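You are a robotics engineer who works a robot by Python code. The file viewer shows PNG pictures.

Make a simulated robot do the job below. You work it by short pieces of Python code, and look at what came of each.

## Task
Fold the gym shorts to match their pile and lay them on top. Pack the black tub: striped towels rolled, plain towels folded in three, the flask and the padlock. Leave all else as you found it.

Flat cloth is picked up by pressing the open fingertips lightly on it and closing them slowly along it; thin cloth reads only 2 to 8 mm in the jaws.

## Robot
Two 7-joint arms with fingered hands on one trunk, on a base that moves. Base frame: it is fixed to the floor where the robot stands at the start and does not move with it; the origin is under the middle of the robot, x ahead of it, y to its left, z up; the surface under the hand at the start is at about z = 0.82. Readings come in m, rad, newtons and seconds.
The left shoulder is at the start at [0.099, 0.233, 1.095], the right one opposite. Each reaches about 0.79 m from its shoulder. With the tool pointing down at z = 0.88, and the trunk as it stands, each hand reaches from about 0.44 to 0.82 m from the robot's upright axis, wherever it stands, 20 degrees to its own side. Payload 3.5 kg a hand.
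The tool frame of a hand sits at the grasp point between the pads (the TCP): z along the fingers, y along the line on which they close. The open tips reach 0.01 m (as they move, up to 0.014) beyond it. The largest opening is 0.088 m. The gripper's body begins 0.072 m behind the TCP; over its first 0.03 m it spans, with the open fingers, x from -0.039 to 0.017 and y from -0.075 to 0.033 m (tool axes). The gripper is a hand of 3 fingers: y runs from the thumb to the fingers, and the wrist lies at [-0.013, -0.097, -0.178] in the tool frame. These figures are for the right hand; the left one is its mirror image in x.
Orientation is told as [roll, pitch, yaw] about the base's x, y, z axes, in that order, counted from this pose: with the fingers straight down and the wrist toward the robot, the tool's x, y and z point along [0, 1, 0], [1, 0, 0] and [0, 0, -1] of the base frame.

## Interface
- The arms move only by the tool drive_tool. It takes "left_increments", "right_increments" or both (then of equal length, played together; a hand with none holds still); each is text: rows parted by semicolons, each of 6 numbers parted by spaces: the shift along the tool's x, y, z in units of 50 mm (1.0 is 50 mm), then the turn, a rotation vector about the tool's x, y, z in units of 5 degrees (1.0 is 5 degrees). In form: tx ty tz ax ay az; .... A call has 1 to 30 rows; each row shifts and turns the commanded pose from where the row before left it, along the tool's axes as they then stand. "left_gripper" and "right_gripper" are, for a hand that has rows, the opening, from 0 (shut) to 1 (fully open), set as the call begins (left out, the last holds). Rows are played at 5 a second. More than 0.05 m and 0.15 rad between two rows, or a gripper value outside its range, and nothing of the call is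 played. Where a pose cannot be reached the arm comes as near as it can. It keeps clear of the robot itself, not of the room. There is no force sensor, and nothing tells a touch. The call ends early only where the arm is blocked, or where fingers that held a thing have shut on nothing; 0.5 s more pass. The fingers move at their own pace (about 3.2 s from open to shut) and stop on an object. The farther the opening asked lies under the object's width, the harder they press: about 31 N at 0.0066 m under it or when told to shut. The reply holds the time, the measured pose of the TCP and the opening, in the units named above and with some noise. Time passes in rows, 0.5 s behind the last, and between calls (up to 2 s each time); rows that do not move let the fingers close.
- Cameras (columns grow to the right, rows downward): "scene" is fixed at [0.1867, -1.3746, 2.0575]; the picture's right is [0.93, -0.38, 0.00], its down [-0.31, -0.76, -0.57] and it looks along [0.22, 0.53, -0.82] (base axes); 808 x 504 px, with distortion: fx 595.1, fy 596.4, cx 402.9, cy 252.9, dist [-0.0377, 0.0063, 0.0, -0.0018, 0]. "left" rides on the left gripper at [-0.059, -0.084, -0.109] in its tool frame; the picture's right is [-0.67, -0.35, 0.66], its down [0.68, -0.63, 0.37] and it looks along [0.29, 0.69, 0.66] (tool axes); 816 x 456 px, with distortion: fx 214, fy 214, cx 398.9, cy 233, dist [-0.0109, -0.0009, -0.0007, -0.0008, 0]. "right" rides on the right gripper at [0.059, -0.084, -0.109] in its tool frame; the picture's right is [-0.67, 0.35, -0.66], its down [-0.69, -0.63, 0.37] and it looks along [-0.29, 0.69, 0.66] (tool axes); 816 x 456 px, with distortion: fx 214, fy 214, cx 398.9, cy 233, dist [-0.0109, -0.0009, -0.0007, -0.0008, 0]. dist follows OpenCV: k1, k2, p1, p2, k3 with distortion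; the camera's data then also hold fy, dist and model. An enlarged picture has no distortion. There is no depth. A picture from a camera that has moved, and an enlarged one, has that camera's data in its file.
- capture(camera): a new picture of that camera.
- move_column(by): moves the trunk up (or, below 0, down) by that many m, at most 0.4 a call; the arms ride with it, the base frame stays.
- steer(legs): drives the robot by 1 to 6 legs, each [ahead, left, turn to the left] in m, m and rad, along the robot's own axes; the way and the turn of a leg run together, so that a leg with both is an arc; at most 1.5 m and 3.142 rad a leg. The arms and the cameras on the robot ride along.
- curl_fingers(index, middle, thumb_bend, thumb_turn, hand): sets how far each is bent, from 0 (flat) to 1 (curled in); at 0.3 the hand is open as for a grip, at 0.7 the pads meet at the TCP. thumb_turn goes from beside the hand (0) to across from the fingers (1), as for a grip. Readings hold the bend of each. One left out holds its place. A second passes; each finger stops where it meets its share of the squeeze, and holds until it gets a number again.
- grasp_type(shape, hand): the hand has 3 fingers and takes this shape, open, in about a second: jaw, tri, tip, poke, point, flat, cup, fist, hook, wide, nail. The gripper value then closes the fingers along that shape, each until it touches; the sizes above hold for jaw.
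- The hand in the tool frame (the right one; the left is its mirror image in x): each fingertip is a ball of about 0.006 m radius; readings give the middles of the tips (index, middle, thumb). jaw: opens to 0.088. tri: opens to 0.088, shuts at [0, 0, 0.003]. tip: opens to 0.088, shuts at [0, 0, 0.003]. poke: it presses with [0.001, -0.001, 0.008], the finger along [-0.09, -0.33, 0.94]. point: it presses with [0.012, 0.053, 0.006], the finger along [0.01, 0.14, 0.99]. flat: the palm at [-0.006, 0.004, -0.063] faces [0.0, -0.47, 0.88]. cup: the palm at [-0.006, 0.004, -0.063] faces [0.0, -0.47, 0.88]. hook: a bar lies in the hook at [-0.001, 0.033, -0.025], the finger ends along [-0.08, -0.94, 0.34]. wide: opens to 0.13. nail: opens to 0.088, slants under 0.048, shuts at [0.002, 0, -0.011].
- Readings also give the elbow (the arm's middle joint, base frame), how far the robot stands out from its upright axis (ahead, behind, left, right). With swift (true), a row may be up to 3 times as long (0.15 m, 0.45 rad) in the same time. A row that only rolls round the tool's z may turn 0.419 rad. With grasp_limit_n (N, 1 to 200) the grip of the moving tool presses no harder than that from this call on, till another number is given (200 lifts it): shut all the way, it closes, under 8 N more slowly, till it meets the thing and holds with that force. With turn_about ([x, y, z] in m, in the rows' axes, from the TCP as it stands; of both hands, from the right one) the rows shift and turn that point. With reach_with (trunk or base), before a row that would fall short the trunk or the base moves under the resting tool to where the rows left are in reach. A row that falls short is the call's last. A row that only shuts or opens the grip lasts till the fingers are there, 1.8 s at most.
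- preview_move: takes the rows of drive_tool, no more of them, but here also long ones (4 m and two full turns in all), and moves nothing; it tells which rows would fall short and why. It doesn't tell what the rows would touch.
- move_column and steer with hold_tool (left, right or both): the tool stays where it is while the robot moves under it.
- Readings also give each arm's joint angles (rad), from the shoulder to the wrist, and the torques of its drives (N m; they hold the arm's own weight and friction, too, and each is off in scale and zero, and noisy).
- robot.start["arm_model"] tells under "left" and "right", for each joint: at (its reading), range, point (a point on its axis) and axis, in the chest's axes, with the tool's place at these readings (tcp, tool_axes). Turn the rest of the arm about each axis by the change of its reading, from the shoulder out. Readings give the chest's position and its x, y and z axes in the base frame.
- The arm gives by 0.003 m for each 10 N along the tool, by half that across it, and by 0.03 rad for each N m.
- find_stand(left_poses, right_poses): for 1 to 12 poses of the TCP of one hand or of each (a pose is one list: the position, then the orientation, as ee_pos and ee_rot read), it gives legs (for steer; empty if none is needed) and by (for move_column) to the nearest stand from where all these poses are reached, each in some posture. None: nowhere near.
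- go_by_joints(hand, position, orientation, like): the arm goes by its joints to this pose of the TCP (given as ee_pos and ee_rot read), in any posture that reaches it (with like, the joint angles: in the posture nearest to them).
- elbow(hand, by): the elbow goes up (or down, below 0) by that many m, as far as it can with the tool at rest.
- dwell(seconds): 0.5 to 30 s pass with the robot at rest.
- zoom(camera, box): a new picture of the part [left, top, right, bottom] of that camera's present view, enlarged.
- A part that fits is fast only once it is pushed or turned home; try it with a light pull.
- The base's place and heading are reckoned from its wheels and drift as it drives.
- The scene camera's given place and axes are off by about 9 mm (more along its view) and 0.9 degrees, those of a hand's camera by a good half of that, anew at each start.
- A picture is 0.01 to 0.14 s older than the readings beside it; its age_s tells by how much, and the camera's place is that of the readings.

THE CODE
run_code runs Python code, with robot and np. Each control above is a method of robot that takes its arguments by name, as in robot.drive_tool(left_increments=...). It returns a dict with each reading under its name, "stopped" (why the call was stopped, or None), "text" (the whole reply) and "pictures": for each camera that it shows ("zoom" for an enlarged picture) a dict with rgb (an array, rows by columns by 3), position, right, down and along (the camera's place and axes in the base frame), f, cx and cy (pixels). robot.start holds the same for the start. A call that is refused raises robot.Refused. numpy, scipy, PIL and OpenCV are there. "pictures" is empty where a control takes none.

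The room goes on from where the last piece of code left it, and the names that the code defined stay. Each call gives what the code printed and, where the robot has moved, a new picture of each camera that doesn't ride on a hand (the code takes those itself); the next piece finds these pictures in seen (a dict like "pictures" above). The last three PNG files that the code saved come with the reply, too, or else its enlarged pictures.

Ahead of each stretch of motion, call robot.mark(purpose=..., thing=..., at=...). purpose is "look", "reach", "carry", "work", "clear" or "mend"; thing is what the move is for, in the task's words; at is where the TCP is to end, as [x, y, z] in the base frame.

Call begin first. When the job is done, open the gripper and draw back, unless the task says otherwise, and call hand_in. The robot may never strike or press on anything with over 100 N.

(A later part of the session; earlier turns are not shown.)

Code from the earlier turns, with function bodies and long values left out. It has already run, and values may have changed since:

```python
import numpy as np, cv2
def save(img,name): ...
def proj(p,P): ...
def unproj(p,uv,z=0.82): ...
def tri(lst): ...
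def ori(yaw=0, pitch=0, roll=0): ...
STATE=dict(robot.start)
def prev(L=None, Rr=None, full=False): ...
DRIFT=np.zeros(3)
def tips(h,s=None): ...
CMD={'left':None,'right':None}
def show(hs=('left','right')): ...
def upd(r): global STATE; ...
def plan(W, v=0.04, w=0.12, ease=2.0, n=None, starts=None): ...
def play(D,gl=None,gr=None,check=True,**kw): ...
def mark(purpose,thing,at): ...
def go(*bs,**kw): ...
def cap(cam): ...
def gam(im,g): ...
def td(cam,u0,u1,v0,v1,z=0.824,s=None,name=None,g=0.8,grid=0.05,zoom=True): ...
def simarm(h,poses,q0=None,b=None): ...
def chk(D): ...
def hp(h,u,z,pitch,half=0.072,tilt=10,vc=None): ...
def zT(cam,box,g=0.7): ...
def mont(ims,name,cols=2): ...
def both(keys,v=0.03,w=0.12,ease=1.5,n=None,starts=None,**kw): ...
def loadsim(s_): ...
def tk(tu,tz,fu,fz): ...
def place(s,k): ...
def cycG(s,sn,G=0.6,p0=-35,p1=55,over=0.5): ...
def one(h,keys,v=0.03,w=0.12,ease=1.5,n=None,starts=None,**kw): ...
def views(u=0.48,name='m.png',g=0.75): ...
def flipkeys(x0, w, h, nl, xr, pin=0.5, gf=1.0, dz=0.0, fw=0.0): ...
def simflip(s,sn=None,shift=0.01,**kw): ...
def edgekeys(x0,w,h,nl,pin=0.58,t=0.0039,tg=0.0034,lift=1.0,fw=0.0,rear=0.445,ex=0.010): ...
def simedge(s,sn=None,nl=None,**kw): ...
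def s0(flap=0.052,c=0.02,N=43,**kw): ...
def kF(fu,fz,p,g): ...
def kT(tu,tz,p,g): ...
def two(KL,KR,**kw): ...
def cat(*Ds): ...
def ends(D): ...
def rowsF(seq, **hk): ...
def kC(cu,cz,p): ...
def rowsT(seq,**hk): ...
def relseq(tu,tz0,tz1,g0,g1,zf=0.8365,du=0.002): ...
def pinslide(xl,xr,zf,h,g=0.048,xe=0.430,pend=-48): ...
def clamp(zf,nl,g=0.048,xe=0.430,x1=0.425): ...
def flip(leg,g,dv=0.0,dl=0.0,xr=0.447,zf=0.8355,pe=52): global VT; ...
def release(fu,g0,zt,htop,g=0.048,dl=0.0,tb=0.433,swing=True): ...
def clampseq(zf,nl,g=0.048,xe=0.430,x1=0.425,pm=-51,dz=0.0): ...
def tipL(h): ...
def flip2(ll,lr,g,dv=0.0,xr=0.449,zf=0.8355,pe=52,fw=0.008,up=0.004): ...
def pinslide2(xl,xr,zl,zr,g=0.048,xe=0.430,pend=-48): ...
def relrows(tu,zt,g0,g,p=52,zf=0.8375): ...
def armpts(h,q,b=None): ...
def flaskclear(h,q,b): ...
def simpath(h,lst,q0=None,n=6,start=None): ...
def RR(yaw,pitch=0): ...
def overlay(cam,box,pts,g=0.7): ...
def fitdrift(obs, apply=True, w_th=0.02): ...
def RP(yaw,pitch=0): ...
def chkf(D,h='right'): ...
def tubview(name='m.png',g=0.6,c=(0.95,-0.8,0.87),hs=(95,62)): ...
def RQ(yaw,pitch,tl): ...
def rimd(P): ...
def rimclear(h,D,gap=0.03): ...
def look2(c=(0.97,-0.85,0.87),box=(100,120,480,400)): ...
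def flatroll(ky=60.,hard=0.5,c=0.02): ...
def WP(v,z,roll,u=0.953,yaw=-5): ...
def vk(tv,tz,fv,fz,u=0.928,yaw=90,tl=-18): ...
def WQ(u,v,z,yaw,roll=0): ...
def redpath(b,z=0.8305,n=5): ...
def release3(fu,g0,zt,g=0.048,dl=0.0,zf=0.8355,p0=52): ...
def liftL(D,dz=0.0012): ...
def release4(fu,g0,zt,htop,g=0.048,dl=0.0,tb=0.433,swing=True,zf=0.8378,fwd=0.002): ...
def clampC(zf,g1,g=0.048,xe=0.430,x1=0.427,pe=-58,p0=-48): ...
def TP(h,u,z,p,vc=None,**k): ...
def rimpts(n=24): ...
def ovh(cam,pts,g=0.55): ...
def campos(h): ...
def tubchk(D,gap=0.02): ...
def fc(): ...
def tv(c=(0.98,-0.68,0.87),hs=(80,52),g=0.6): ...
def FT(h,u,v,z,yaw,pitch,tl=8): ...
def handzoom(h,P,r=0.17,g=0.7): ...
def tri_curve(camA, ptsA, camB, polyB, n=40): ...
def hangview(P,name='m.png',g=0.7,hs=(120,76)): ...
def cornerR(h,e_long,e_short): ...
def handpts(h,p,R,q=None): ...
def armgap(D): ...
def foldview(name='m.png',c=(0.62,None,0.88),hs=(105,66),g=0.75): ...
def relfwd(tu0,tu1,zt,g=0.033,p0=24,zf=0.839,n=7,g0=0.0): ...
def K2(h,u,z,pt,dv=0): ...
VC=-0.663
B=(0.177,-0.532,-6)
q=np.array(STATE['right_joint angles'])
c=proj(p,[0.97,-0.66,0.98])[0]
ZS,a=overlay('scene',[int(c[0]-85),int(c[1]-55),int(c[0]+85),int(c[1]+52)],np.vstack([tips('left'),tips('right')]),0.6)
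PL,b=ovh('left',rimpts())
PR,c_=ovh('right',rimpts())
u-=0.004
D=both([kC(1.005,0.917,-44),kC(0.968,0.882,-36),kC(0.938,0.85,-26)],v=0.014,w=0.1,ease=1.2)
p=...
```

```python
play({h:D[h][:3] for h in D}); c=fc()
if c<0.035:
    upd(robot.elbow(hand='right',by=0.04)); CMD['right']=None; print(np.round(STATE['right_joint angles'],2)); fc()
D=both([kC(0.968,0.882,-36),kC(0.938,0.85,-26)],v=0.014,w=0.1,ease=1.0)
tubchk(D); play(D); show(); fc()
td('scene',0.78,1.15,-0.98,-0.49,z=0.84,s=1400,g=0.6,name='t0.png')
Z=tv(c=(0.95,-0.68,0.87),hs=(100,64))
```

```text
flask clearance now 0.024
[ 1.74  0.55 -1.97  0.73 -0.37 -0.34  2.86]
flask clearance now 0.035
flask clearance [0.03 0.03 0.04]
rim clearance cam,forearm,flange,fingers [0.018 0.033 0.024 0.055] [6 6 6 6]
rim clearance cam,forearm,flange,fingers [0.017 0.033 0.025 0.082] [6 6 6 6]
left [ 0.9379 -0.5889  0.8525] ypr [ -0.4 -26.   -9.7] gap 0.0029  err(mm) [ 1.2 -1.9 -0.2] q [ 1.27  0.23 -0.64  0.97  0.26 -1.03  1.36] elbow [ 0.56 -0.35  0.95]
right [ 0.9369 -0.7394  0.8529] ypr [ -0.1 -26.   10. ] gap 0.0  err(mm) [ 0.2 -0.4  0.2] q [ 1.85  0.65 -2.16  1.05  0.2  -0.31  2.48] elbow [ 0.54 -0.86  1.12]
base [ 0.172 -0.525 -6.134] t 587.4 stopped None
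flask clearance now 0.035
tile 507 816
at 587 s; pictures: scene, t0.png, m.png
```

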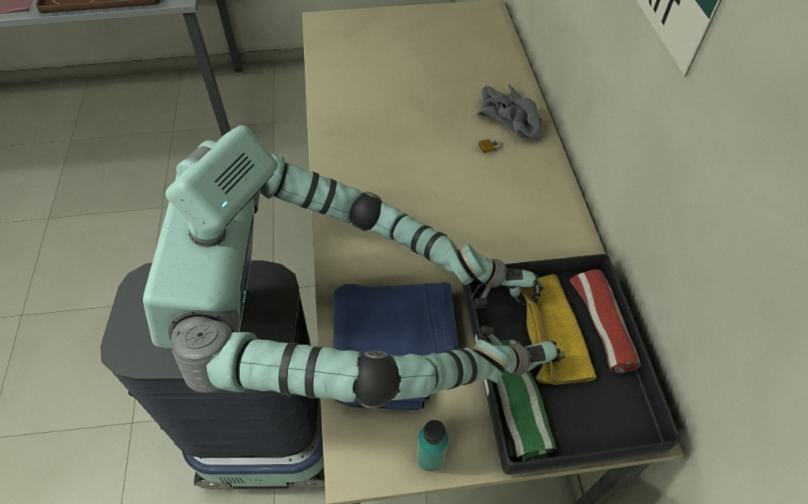

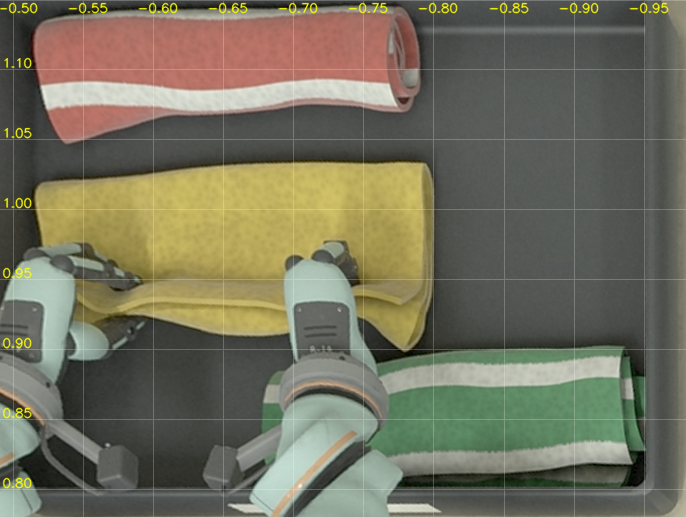

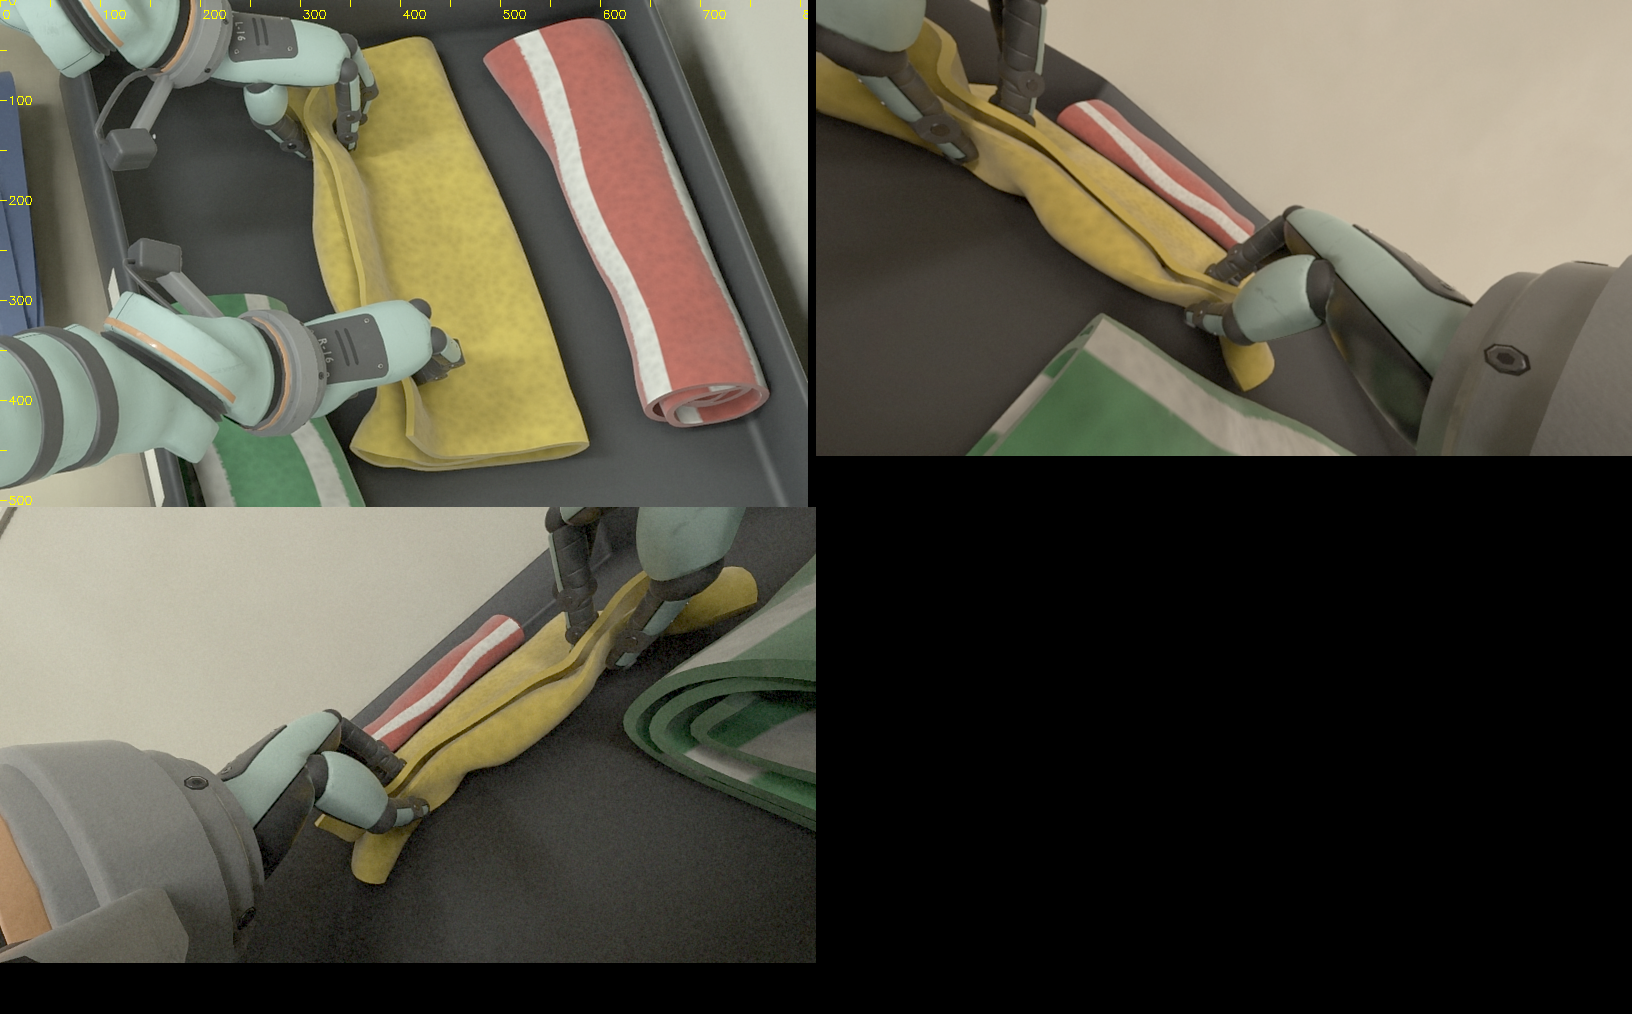

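```python
mark('clear','yellow plain towel',(0.93,VC,0.90))
def TQ(h,u,z,p,tl): return hp(h,u,z,p,tilt=tl)
D=plan({'left':[TQ('left',0.938,0.847,-19,12),TQ('left',0.939,0.843,-9,14)],'right':[TQ('right',0.938,0.846,-19,5),TQ('right',0.939,0.842,-9,0)]},v=0.01,w=0.1,ease=1.0,n=9)
for e in simarm('right',D['right']): print(e[0].round(2),round(e[1],4),round(flaskclear('right',e[0],None),3))
tubchk(D,0.05); print(prev(D['left'],D['right'])); armgap(D)
```

```text
[ 1.86  0.62 -2.2   1.01  0.23 -0.27  2.47] 0.0 0.039
[ 1.9   0.57 -2.31  0.98  0.33 -0.23  2.46] 0.0 0.05
[ 1.94  0.51 -2.43  0.94  0.42 -0.18  2.45] 0.0001 0.062
[ 1.97  0.46 -2.54  0.91  0.61 -0.12  2.34] 0.0002 0.073
[ 1.97  0.44 -2.54  0.87  1.33 -0.11  1.61] 0.0003 0.077
[ 1.93  0.47 -2.4   0.82  1.76 -0.22  1.11] 0.0001 0.074
[ 1.89  0.48 -2.27  0.76  1.87 -0.33  0.93] 0.0002 0.072
[ 1.85  0.47 -2.18  0.7   1.95 -0.44  0.82] 0.0001 0.073
[ 1.84  0.46 -2.15  0.66  1.99 -0.49  0.77] 0.0 0.073
flask clearance [0.04 0.07 0.07]
rim clearance cam,forearm,flange,fingers [0.019 0.035 0.022 0.051] [0 0 3 8]
rim clearance cam,forearm,flange,fingers [0.019 0.035 0.027 0.083] [0 0 0 0]
every row is in reach
gap between arms [0.023 0.021 0.02  0.018 0.017 0.016 0.015 0.014 0.013]
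at 587 s; pictures: scene
```

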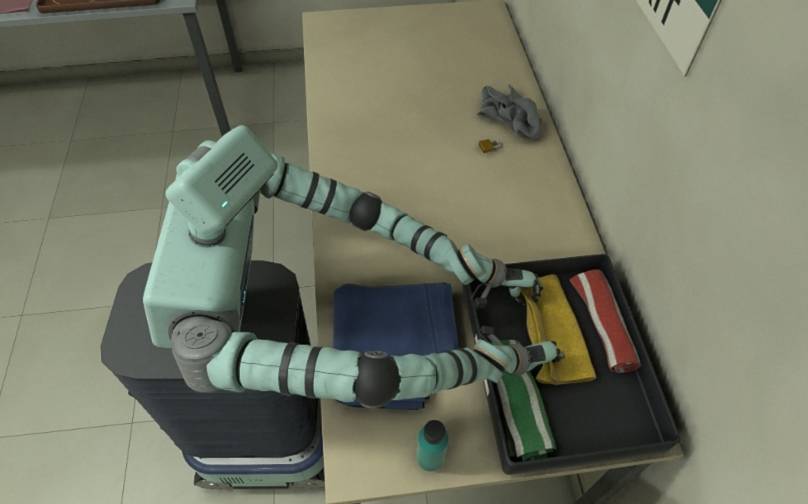

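```python
def TQ(h,u,z,p,tl,yw=0): 
    P,_=hp(h,u,z,p); return P,ori(yw,p,tl if h=='right' else -tl)
D=plan({'left':[TQ('left',0.938,0.847,-19,11),TQ('left',0.939,0.843,-9,12)],'right':[TQ('right',0.938,0.846,-19,4,4),TQ('right',0.939,0.842,-9,0,7)]},v=0.01,w=0.1,ease=1.0,n=10)
print([e[0][[2,4,5,6]].round(2).tolist() for e in simarm('right',D['right'])]); chkf(D)
play(D,gl=0.052/0.088,gr=0.052/0.088); show(); fc(); print(tips('left').round(3),tips('right').round(3))
td('scene',0.78,1.15,-0.98,-0.49,z=0.84,s=1400,g=0.6,name='t0.png')
Z=tv(c=(0.95,-0.68,0.87),hs=(100,64))
```

```text
[[-2.19, 0.21, -0.27, 2.47], [-2.27, 0.27, -0.22, 2.45], [-2.35, 0.32, -0.17, 2.44], [-2.45, 0.36, -0.11, 2.44], [-2.54, 0.43, -0.04, 2.42], [-2.33, 1.73, -0.15, 0.97], [-2.16, 1.85, -0.28, 0.75], [-2.06, 1.93, -0.37, 0.62], [-1.98, 1.99, -0.46, 0.52], [-1.95, 2.03, -0.51, 0.47]]
flask clearance [0.04 0.06 0.06 0.06]
left [ 0.9411 -0.5892  0.8422] ypr [  0.3  -9.  -11.9] gap 0.0542  err(mm) [ 2.1 -2.2 -0.8] q [ 1.44  0.17 -0.53  0.64  0.62 -1.07  1.11] elbow [ 0.57 -0.38  1.  ]
right [ 0.9405 -0.7392  0.842 ] ypr [ 7.  -8.9 -0.1] gap 0.049  err(mm) [ 1.5 -0.2 -0. ] q [ 1.5   0.47 -0.98  0.65  1.25 -0.87  0.53] elbow [ 0.54 -0.83  1.03]
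base [ 0.172 -0.525 -6.137] t 591.3 stopped None
flask clearance now 0.034
[[ 0.973 -0.595  0.845]
 [ 0.973 -0.581  0.842]
 [ 0.909 -0.59   0.834]] [[ 0.97  -0.731  0.842]
 [ 0.971 -0.746  0.843]
 [ 0.913 -0.743  0.835]]
tile 507 816
at 592 s; pictures: scene, t0.png, m.png
```

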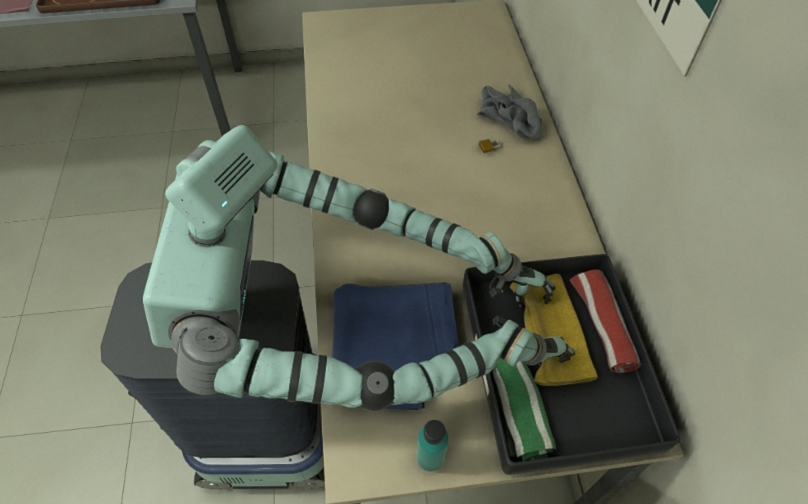

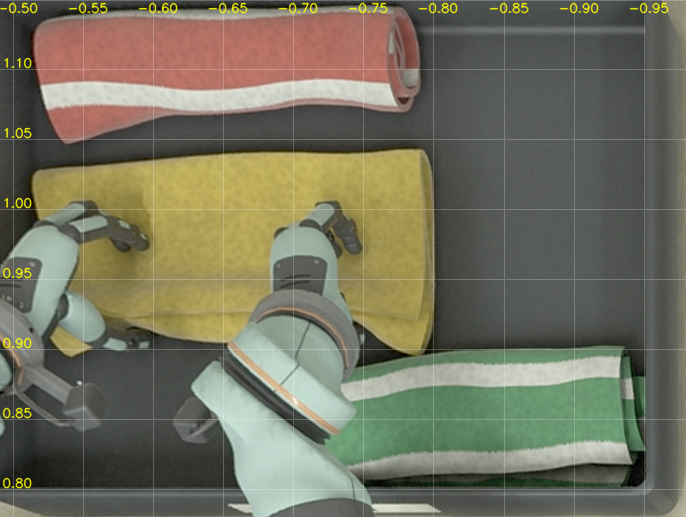

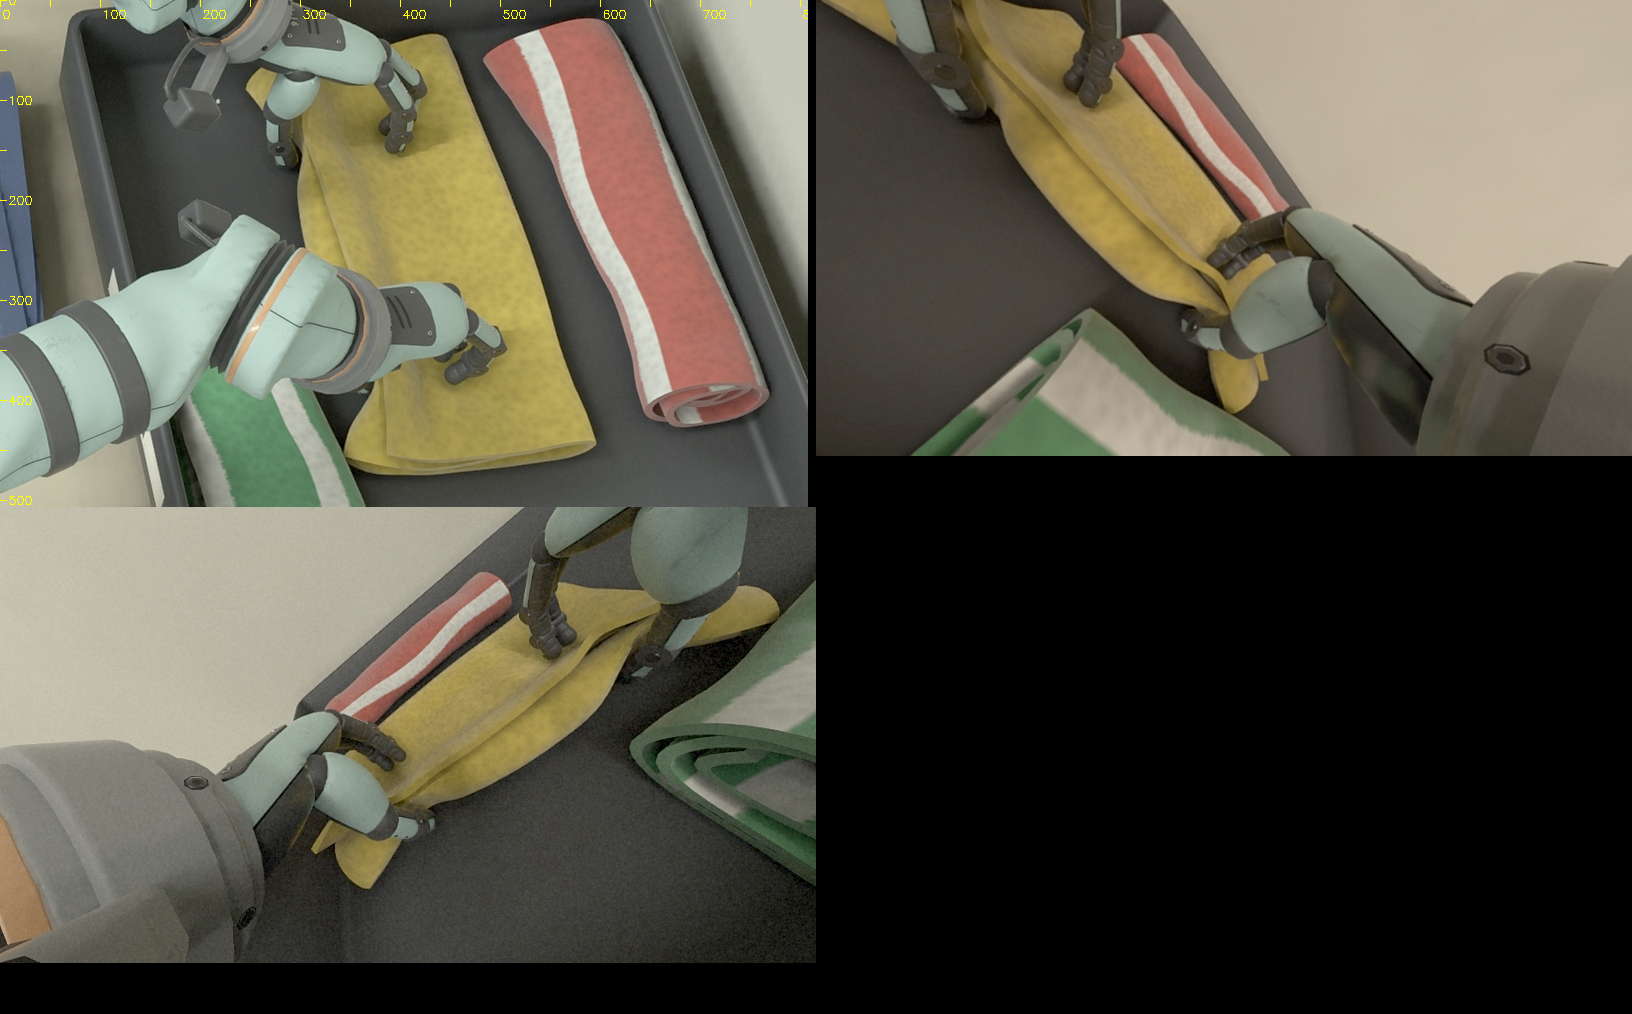

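```python
D=plan({'left':[TQ('left',0.942,0.8425,-6.5,12)],'right':[TQ('right',0.942,0.842,-6.5,0,7)]},v=0.01,w=0.1,ease=1.0,n=5)
play(D,gl=0.078/0.088,gr=0.078/0.088); show(); fc(); print(tips('left').round(3),tips('right').round(3))
td('scene',0.78,1.15,-0.98,-0.49,z=0.84,s=1400,g=0.6,name='t0.png')
Z=tv(c=(0.95,-0.68,0.87),hs=(100,64))
```

```text
left [ 0.945  -0.5898  0.8415] ypr [  0.2  -6.6 -11.9] gap 0.0777  err(mm) [ 3.  -2.8 -1. ] q [ 1.51  0.14 -0.51  0.48  0.67 -1.03  1.03] elbow [ 0.57 -0.4   1.01]
right [ 0.9444 -0.7389  0.8411] ypr [ 7.  -6.6  0. ] gap 0.0783  err(mm) [ 2.4  0.1 -0.9] q [ 1.55  0.4  -0.94  0.48  1.32 -0.88  0.41] elbow [ 0.54 -0.81  1.04]
base [ 0.172 -0.525 -6.134] t 593.9 stopped None
flask clearance now 0.051
[[ 0.99  -0.595  0.845]
 [ 0.994 -0.581  0.843]
 [ 0.9   -0.59   0.834]] [[ 0.99  -0.729  0.843]
 [ 0.993 -0.742  0.843]
 [ 0.899 -0.744  0.833]]
tile 507 816
at 594 s; pictures: scene, t0.png, m.png
```

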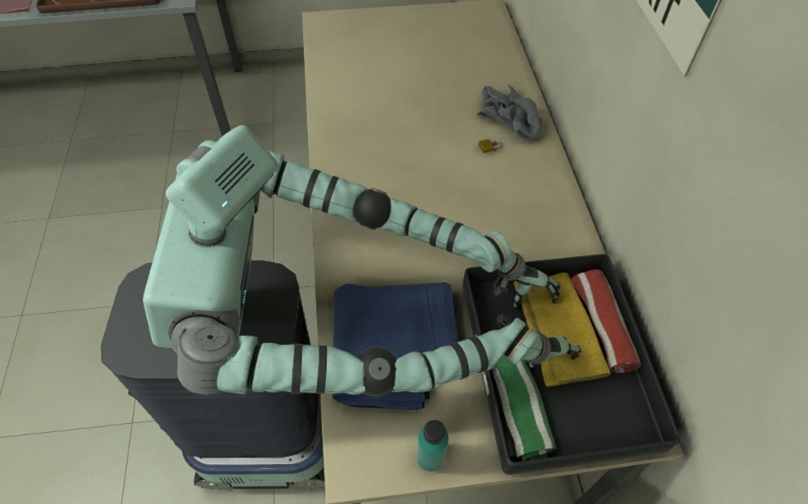

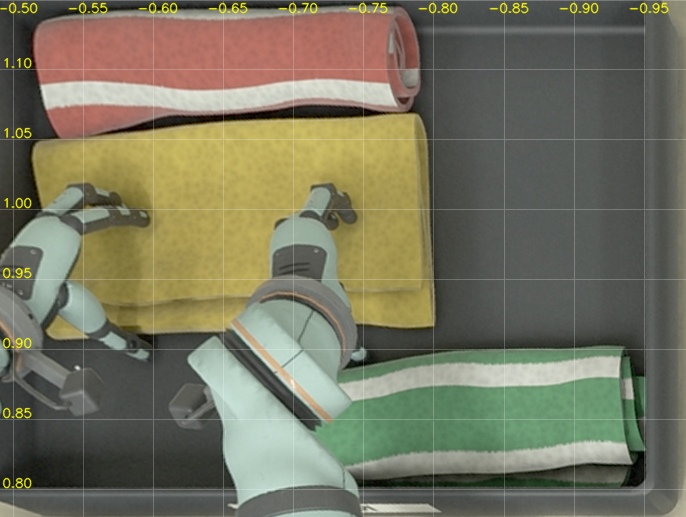

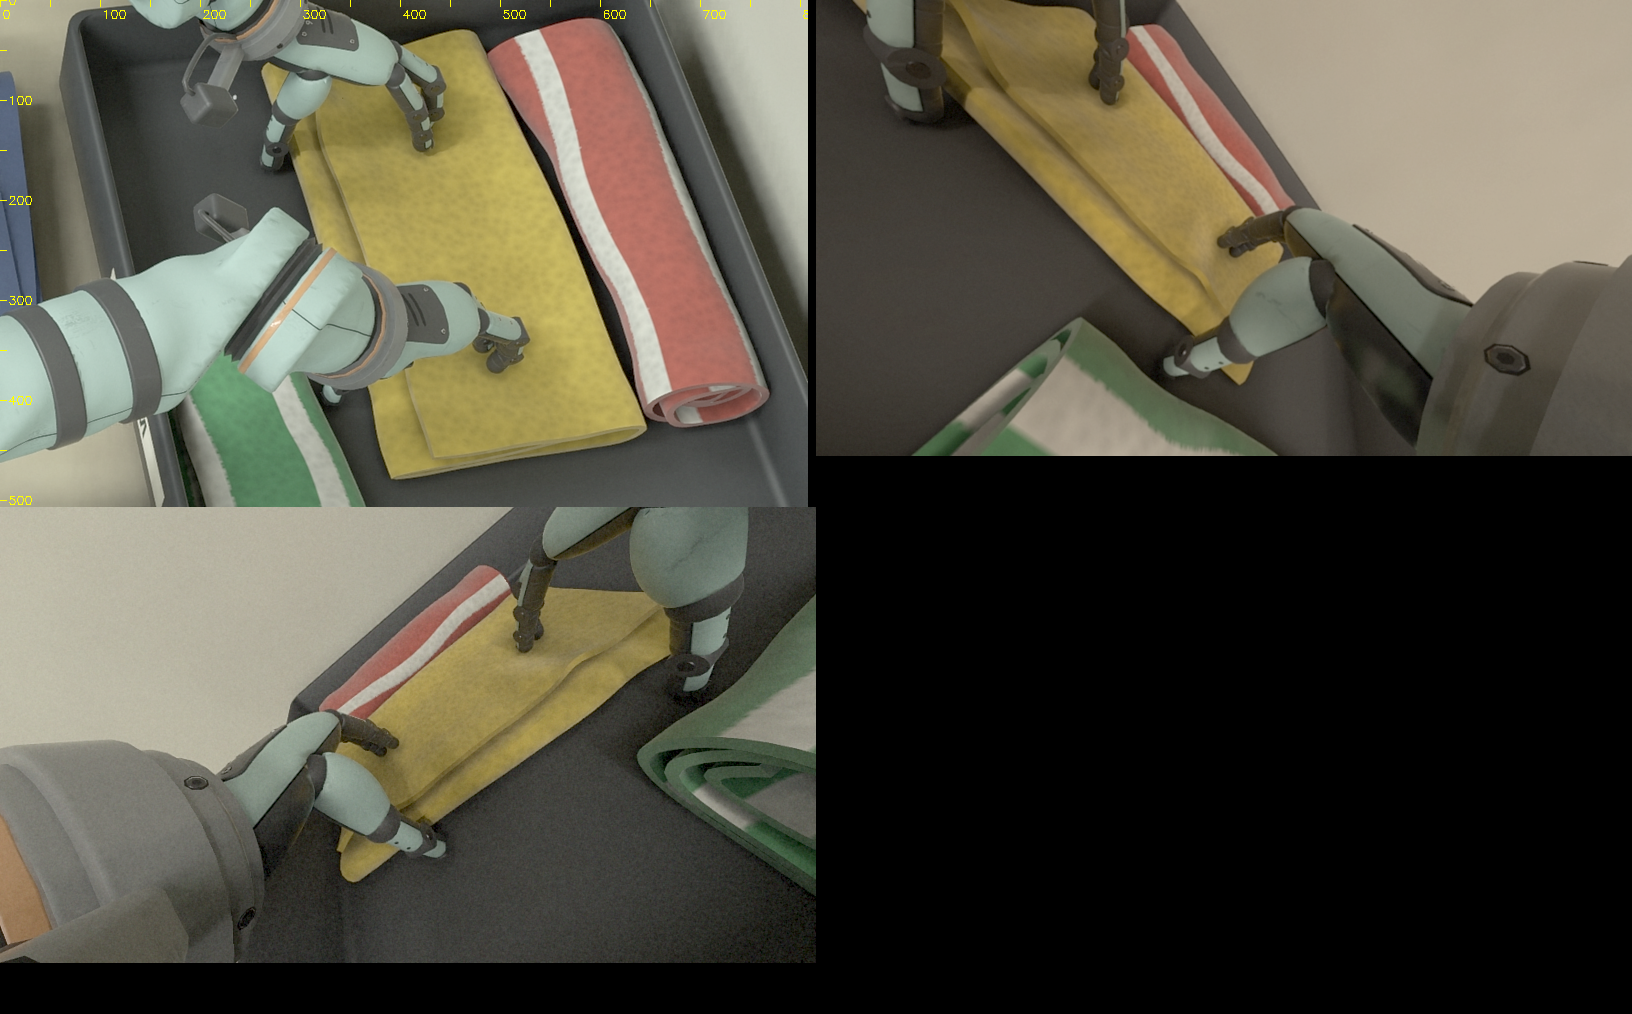

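```python
mark('clear','yellow plain towel',(0.89,-0.62,1.0))
D=plan({'left':[TQ('left',0.94,0.875,-8,12),TQ('left',0.93,0.95,-12,12),(np.array([0.885,-0.53,0.99]),ori(-12,-14,-12))],
        'right':[TQ('right',0.94,0.875,-8,2,6),TQ('right',0.93,0.95,-12,8,3),(np.array([0.875,-0.73,0.995]),ori(0,-14,14))]},v=[0.018,0.03,0.035],w=0.1,ease=1.5)
tubchk(D,0.078); play(D); fc()
td('scene',0.78,1.15,-0.98,-0.49,z=0.84,s=1400,g=0.6,name='t0.png')
mark('reach','grey plain towel',(0.94,0.08,0.86))
B=(0.165,0.13,0); go((0.15,-0.25,-2),B); show()
ZL,a=handzoom('left',(1.04,0.09,0.84),0.13); ZR,b=handzoom('right',(1.04,0.09,0.84),0.13)
p=cap('scene'); c=proj(p,[1.04,0.10,0.84])[0]
ZG,c_=zT('scene',[int(c[0]-50),int(c[1]-32),int(c[0]+50),int(c[1]+31)],0.7)
mont([a,b,c_,gam(cap('right')['rgb'],0.7)],'m.png')
```

```text
flask clearance [0.05 0.04 0.05]
rim clearance cam,forearm,flange,fingers [0.064 0.073 0.029 0.055] [0 0 0 0]
rim clearance cam,forearm,flange,fingers [0.053 0.081 0.074 0.093] [0 0 0 3]
flask clearance now 0.053
left [0.8738 0.2013 0.9896] ypr [ -5.6 -13.9 -11.7] gap 0.0766  q [ 1.32  0.44 -0.36  1.38  1.   -1.6   1.08] elbow [0.54 0.41 0.98]
right [0.8836 0.0032 0.9948] ypr [  6.2 -13.8  14. ] gap 0.0774  q [ 1.48  0.84 -0.83  1.37  1.32 -1.2   1.11] elbow [ 0.53 -0.24  1.06]
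base [ 0.166  0.128 -0.013] t 600.8 stopped None
tile 507 816
at 601 s; pictures: scene, t0.png, m.png
```

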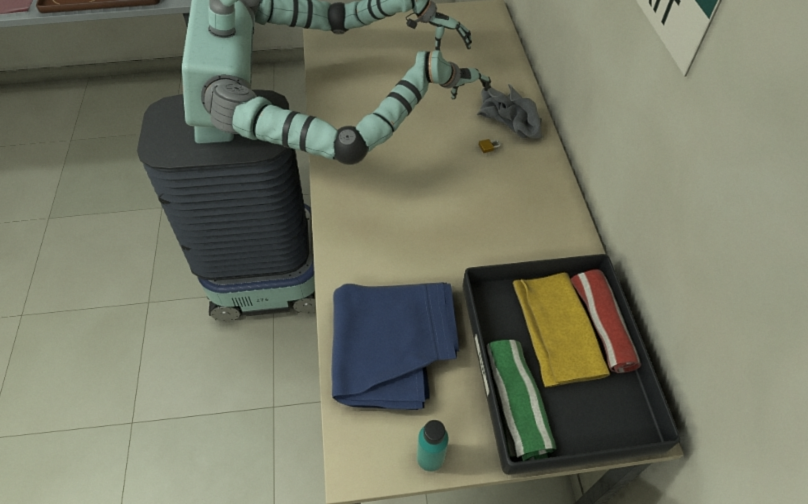

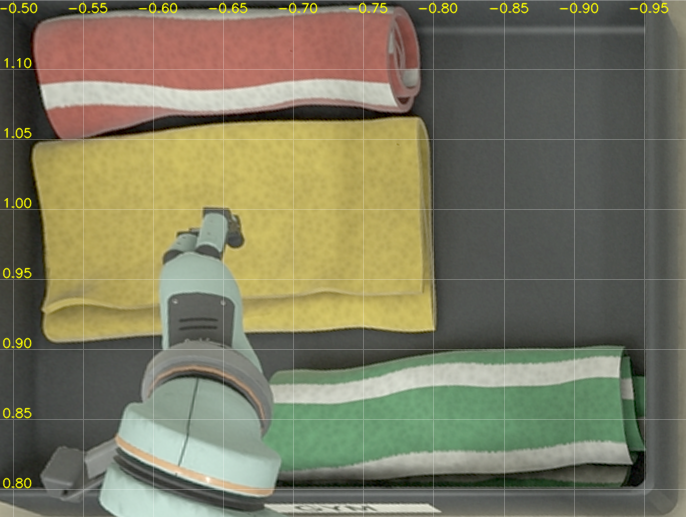

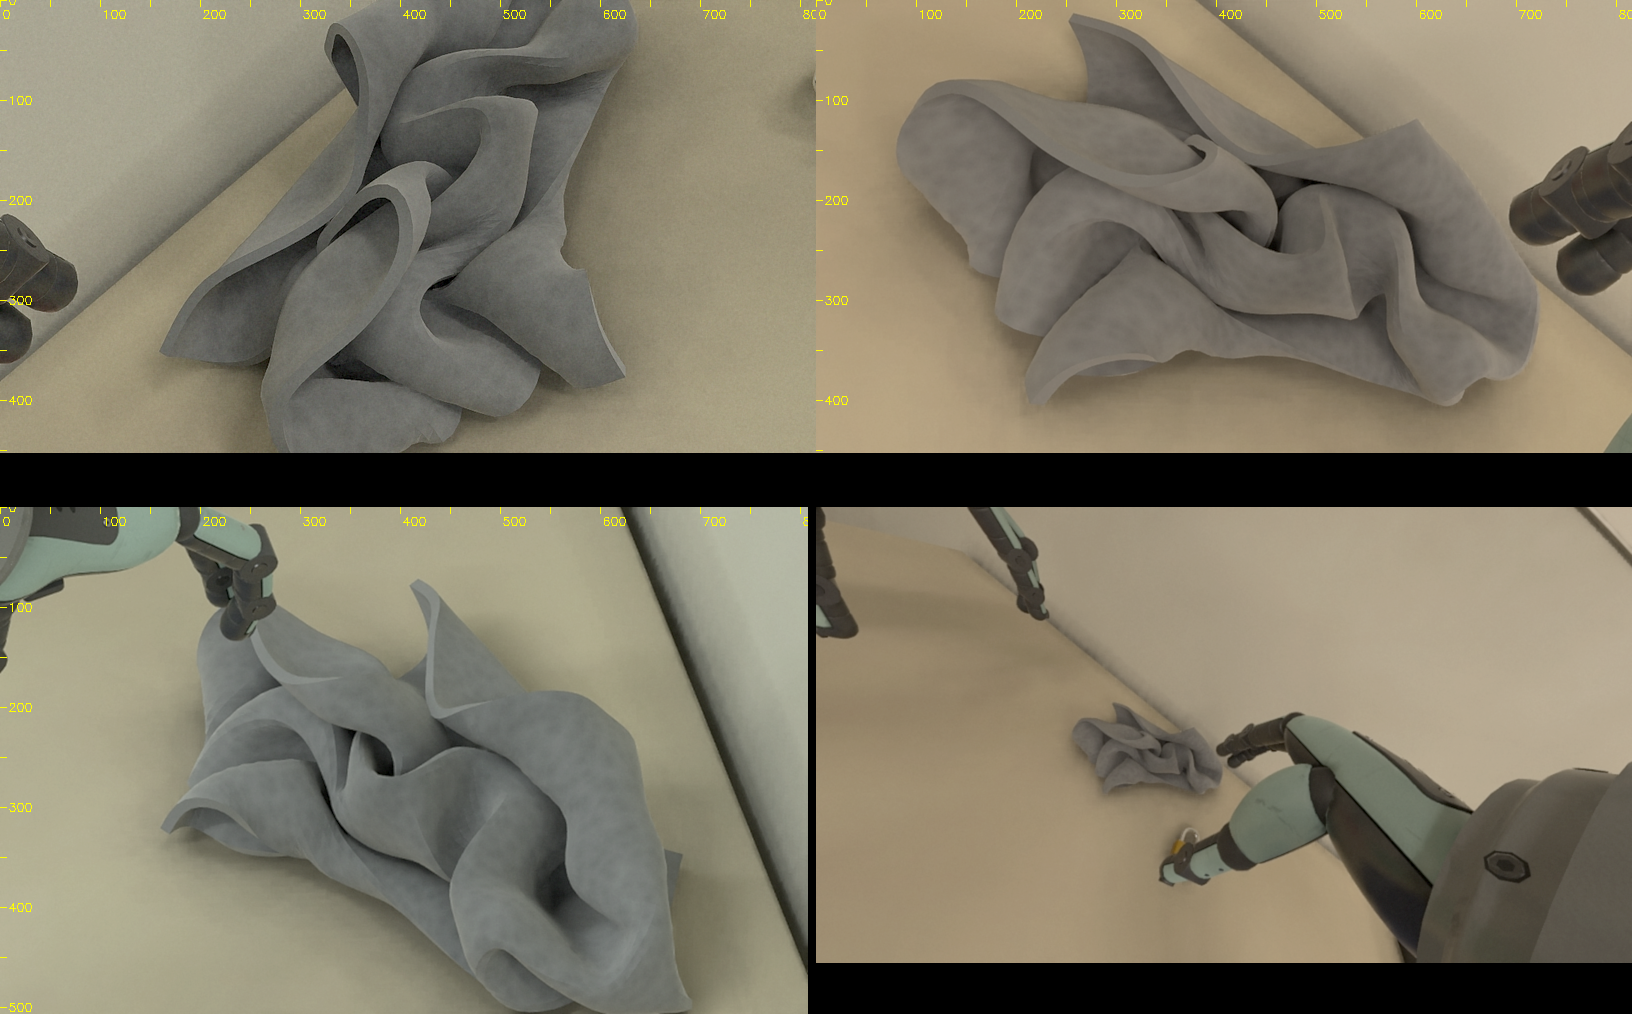

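```python
show()
```

```text
left [0.8738 0.2013 0.9896] ypr [ -5.6 -13.9 -11.7] gap 0.0766  q [ 1.32  0.44 -0.36  1.38  1.   -1.6   1.08] elbow [0.54 0.41 0.98]
right [0.8836 0.0032 0.9948] ypr [  6.2 -13.8  14. ] gap 0.0774  q [ 1.48  0.84 -0.83  1.37  1.32 -1.2   1.11] elbow [ 0.53 -0.24  1.06]
base [ 0.166  0.128 -0.013] t 600.8 stopped None
at 601 s; pictures: none, as the robot has not moved
```

```python
ZL,a=handzoom('left',(1.03,0.09,0.84),r=0.15,g=0.7)
ZR,b=handzoom('right',(1.03,0.09,0.84),r=0.15,g=0.7)
p=cap('scene'); c=proj(p,[1.03,0.09,0.84])[0]; print(c)
ZG,c_=zT('scene',[int(c[0]-68),int(c[1]-42),int(c[0]+68),int(c[1]+42)],0.7)
save(a,'zl.png'); save(b,'zr.png'); save(c_,'zg.png'); print(a.shape,b.shape,c_.shape)
print(campos('left'),campos('right'))
```

```text
[505.4031 109.5607]
(453, 816, 3) (453, 816, 3) (507, 808, 3)
[0.7607 0.1766 1.0846] [0.7707 0.0221 1.0913]
at 601 s; pictures: zl.png, zr.png, zg.png
```

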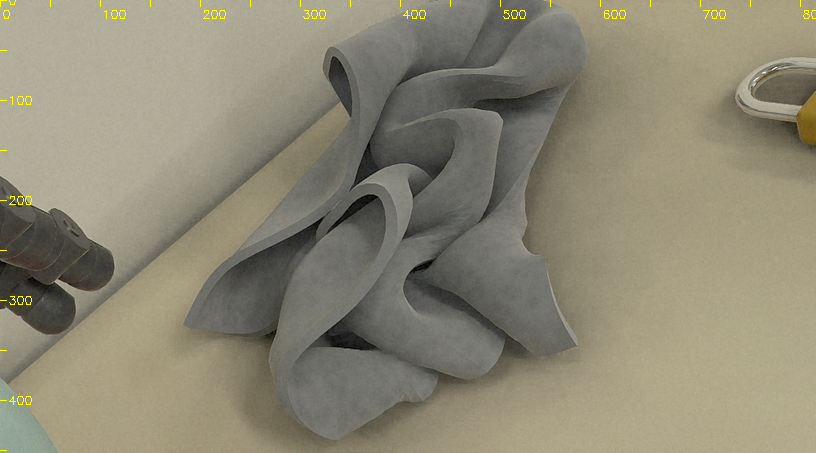

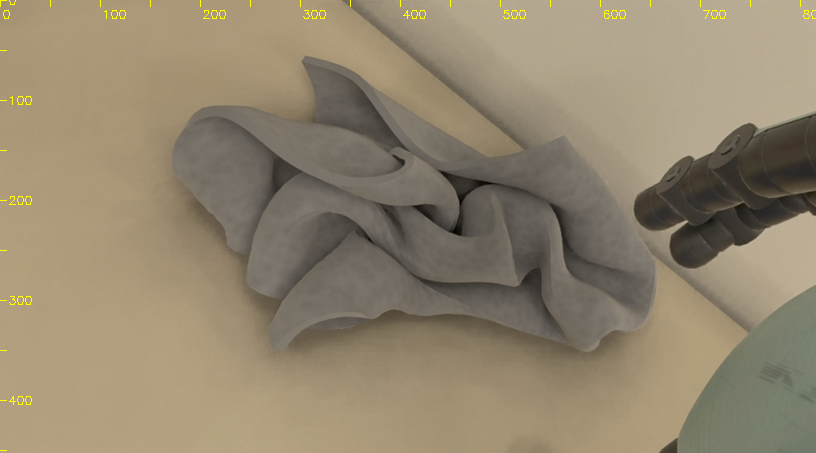

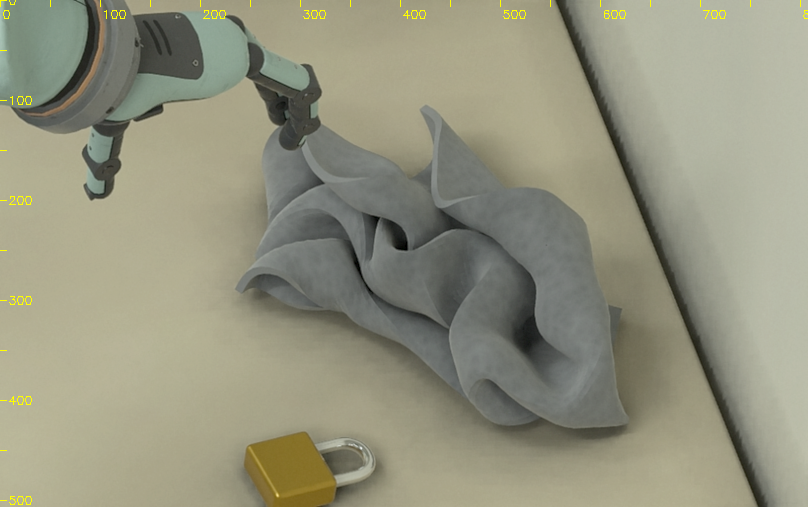

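```python
K1,e=tri([(ZL,(576,346)),(ZR,(276,349)),(ZG,(238,289))]); print(K1.round(3),e)
print(tri([(ZL,(576,346)),(ZR,(276,349))]))
K2c,e=tri([(ZL,(185,325)),(ZR,(303,58)),(ZG,(421,108))]); print(K2c.round(3),e)
print(tri([(ZL,(185,325)),(ZR,(303,58))]))
Z1L,a=handzoom('left',K1+[0.02,0,0],r=0.05,g=0.7)
Z1R,b=handzoom('right',K1+[0.02,0,0],r=0.05,g=0.7)
Z2L,c=handzoom('left',K2c+[0.0,-0.03,0],r=0.05,g=0.7)
Z2R,d=handzoom('right',K2c+[0.0,-0.03,0],r=0.05,g=0.7)
mont([a,b,c,d],'m.png')
td('scene',0.88,1.2,-0.12,0.3,z=0.84,s=2200,g=0.7,name='t0.png');
```

```text
[0.942 0.088 0.829] [0.0012, 0.0006, 0.0008]
(array([0.9406, 0.0879, 0.8305]), [0.0008, 0.0008])
[1.061 0.193 0.853] [0.0003, 0.0014, 0.0013]
(array([1.0587, 0.1924, 0.8556]), [0.0004, 0.0004])
tile 453 816
at 601 s; pictures: m.png, t0.png
```

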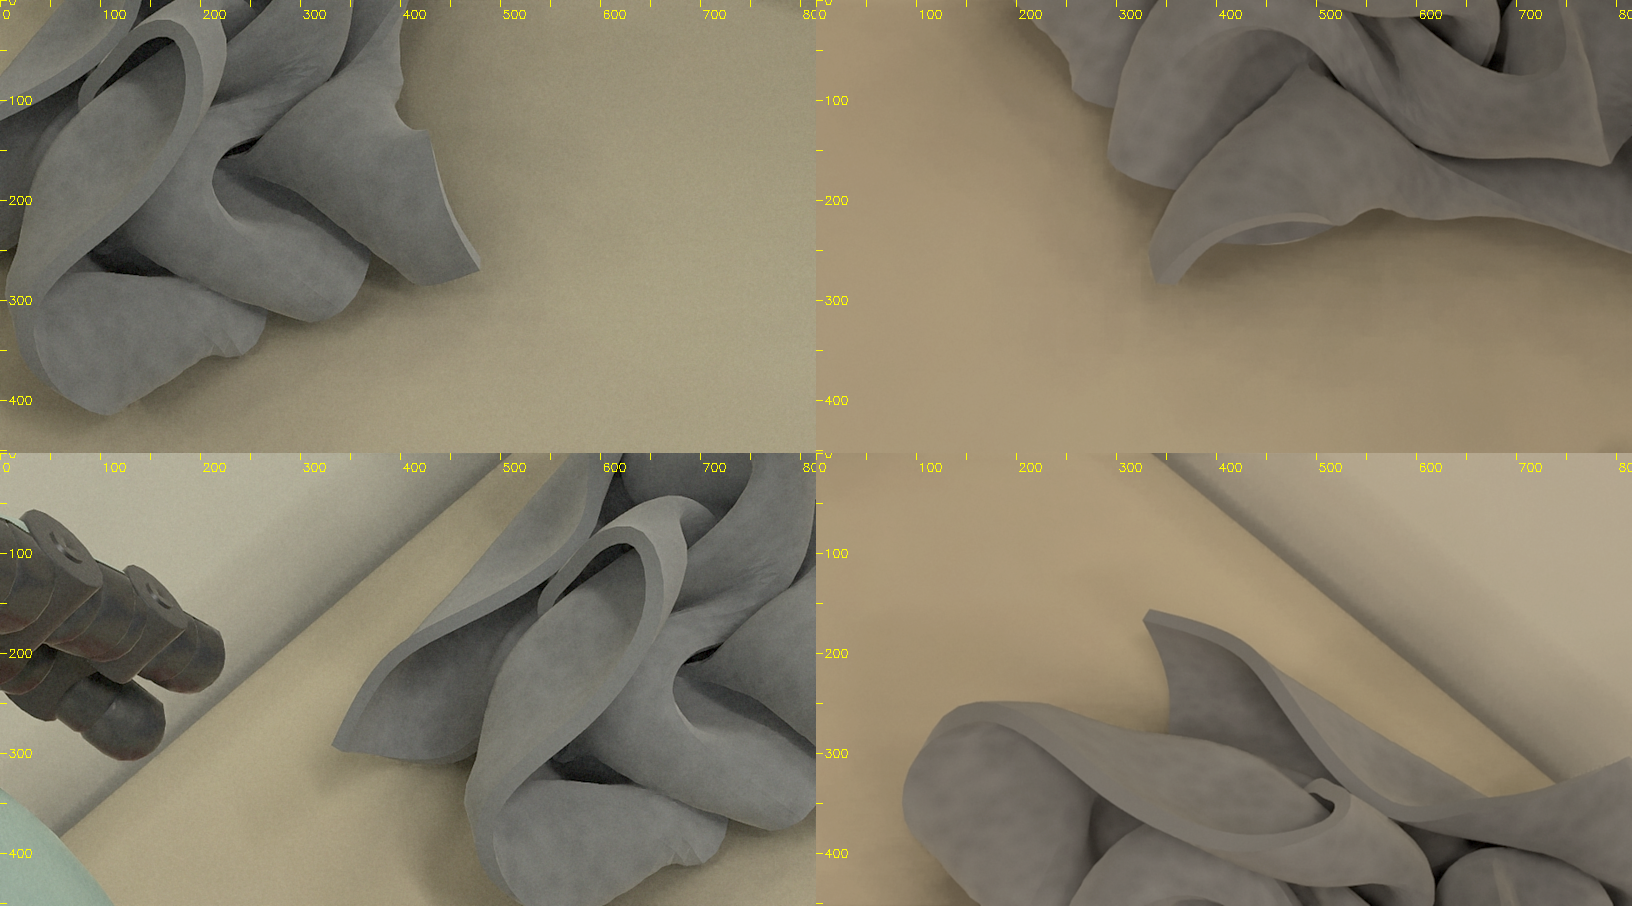

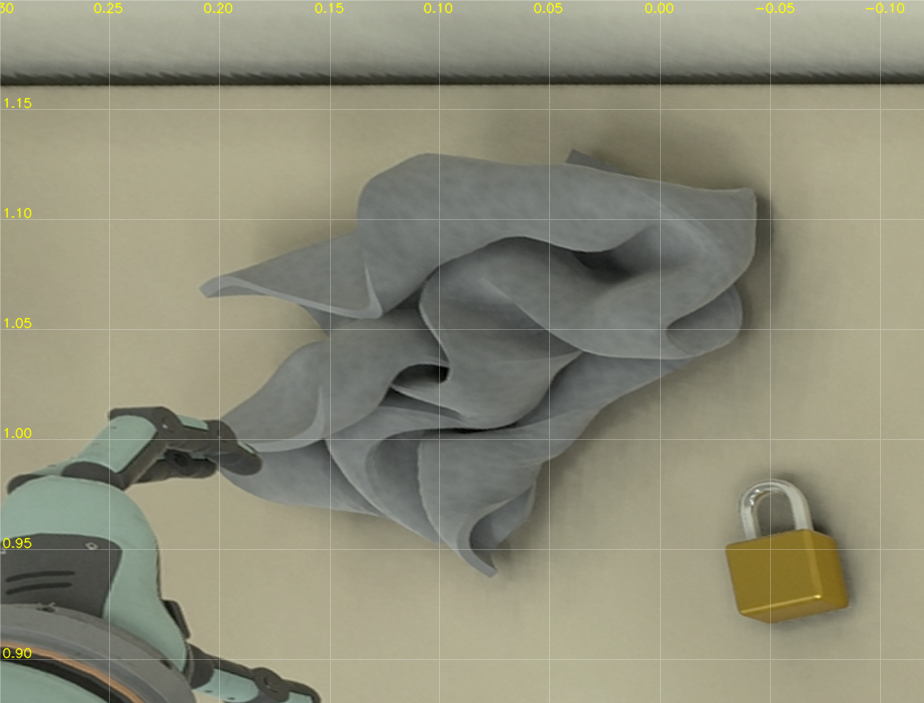

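```python
polyR=[(303,58),(345,72),(375,100),(405,140),(435,162),(490,157),(530,148),(565,137)]
A=tri_curve(ZL,[(187,322),(215,275),(240,252),(290,227),(335,200),(352,165),(357,110),(350,65),(335,48)],ZR,polyR)
print('len',np.linalg.norm(np.diff(A,axis=0),axis=1).sum())
polyG=[(423,108),(435,130),(435,195),(450,203),(500,187),(545,188),(580,212),(590,250),(610,350),(627,420)]
B=tri_curve(ZL,[(187,322),(215,275),(240,252),(290,227),(335,200),(352,165),(357,110),(350,65),(335,48)],ZG,polyG)
print('2nd edge')
C=tri_curve(ZL,[(187,327),(215,332),(245,334),(275,331)],ZR,[(303,62),(312,85),(315,105),(314,122)])
print('hairpin')
D_=tri_curve(ZL,[(372,183),(392,205),(385,250),(345,305),(300,345),(283,375)],ZR,[(400,150),(415,160),(405,182),(370,192),(330,185),(290,165),(255,135),(225,112),(200,110),(178,140)])
print(tri([(ZL,(500,118)),(ZR,(517,284))]))
print(unproj(ZG,(621,310),0.824),unproj(ZG,(627,422),0.83))
```

```text
(187, 322) [1.199 0.198 0.744] [384. 112.] miss 0.0001
(215, 275) [1.061 0.167 0.864] [350.  76.] miss 0.0000
(240, 252) [1.042 0.153 0.88 ] [357.  83.] miss 0.0000
(290, 227) [1.121 0.116 0.811] [446. 161.] miss 0.0001
(335, 200) [1.055 0.103 0.86 ] [435. 162.] miss 0.0024
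(352, 165) [0.994 0.106 0.913] [398. 131.] miss 0.0000
(357, 110) [1.044 0.078 0.896] [493. 156.] miss 0.0001
(350, 65) [1.058 0.066 0.906] [535. 146.] miss 0.0000
(335, 48) [1.078 0.061 0.905] [560. 139.] miss 0.0001
len 0.5911678438967747
(187, 322) [1.061 0.191 0.853] [423. 108.] miss 0.0005
(215, 275) [1.054 0.167 0.869] [426. 113.] miss 0.0000
(240, 252) [1.106 0.148 0.831] [517. 187.] miss 0.0000
(290, 227) [1.051 0.127 0.866] [435. 168.] miss 0.0001
(335, 200) [1.146 0.081 0.785] [606. 332.] miss 0.0004
(352, 165) [1.138 0.064 0.803] [606. 329.] miss 0.0001
(357, 110) [1.052 0.075 0.89 ] [468. 197.] miss 0.0001
(350, 65) [1.029 0.076 0.924] [435. 145.] miss 0.0000
(335, 48) [1.026 0.079 0.936] [430. 122.] miss 0.0001
2nd edge
(187, 327) [1.061 0.192 0.851] [303.  63.] miss 0.0001
(215, 332) [1.068 0.184 0.832] [313.  95.] miss 0.0000
(245, 334) [1.059 0.174 0.827] [314. 119.] miss 0.0000
(275, 331) [1.037 0.163 0.841] [314. 122.] miss 0.0075
hairpin
(372, 183) [1.01  0.098 0.889] [411. 168.] miss 0.0001
(392, 205) [1.    0.099 0.882] [392. 186.] miss 0.0001
(385, 250) [0.996 0.112 0.87 ] [354. 189.] miss 0.0001
(345, 305) [0.969 0.141 0.888] [264. 143.] miss 0.0000
(300, 345) [0.976 0.161 0.88 ] [232. 117.] miss 0.0000
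(283, 375) [1.078 0.172 0.77 ] [309. 175.] miss 0.0000
(array([1.0317, 0.0305, 0.8528]), [0.0, 0.0])
[[1.1395 0.0554 0.824 ]] [[ 1.118  -0.0321  0.83  ]]
at 601 s; pictures: none, as the robot has not moved
```

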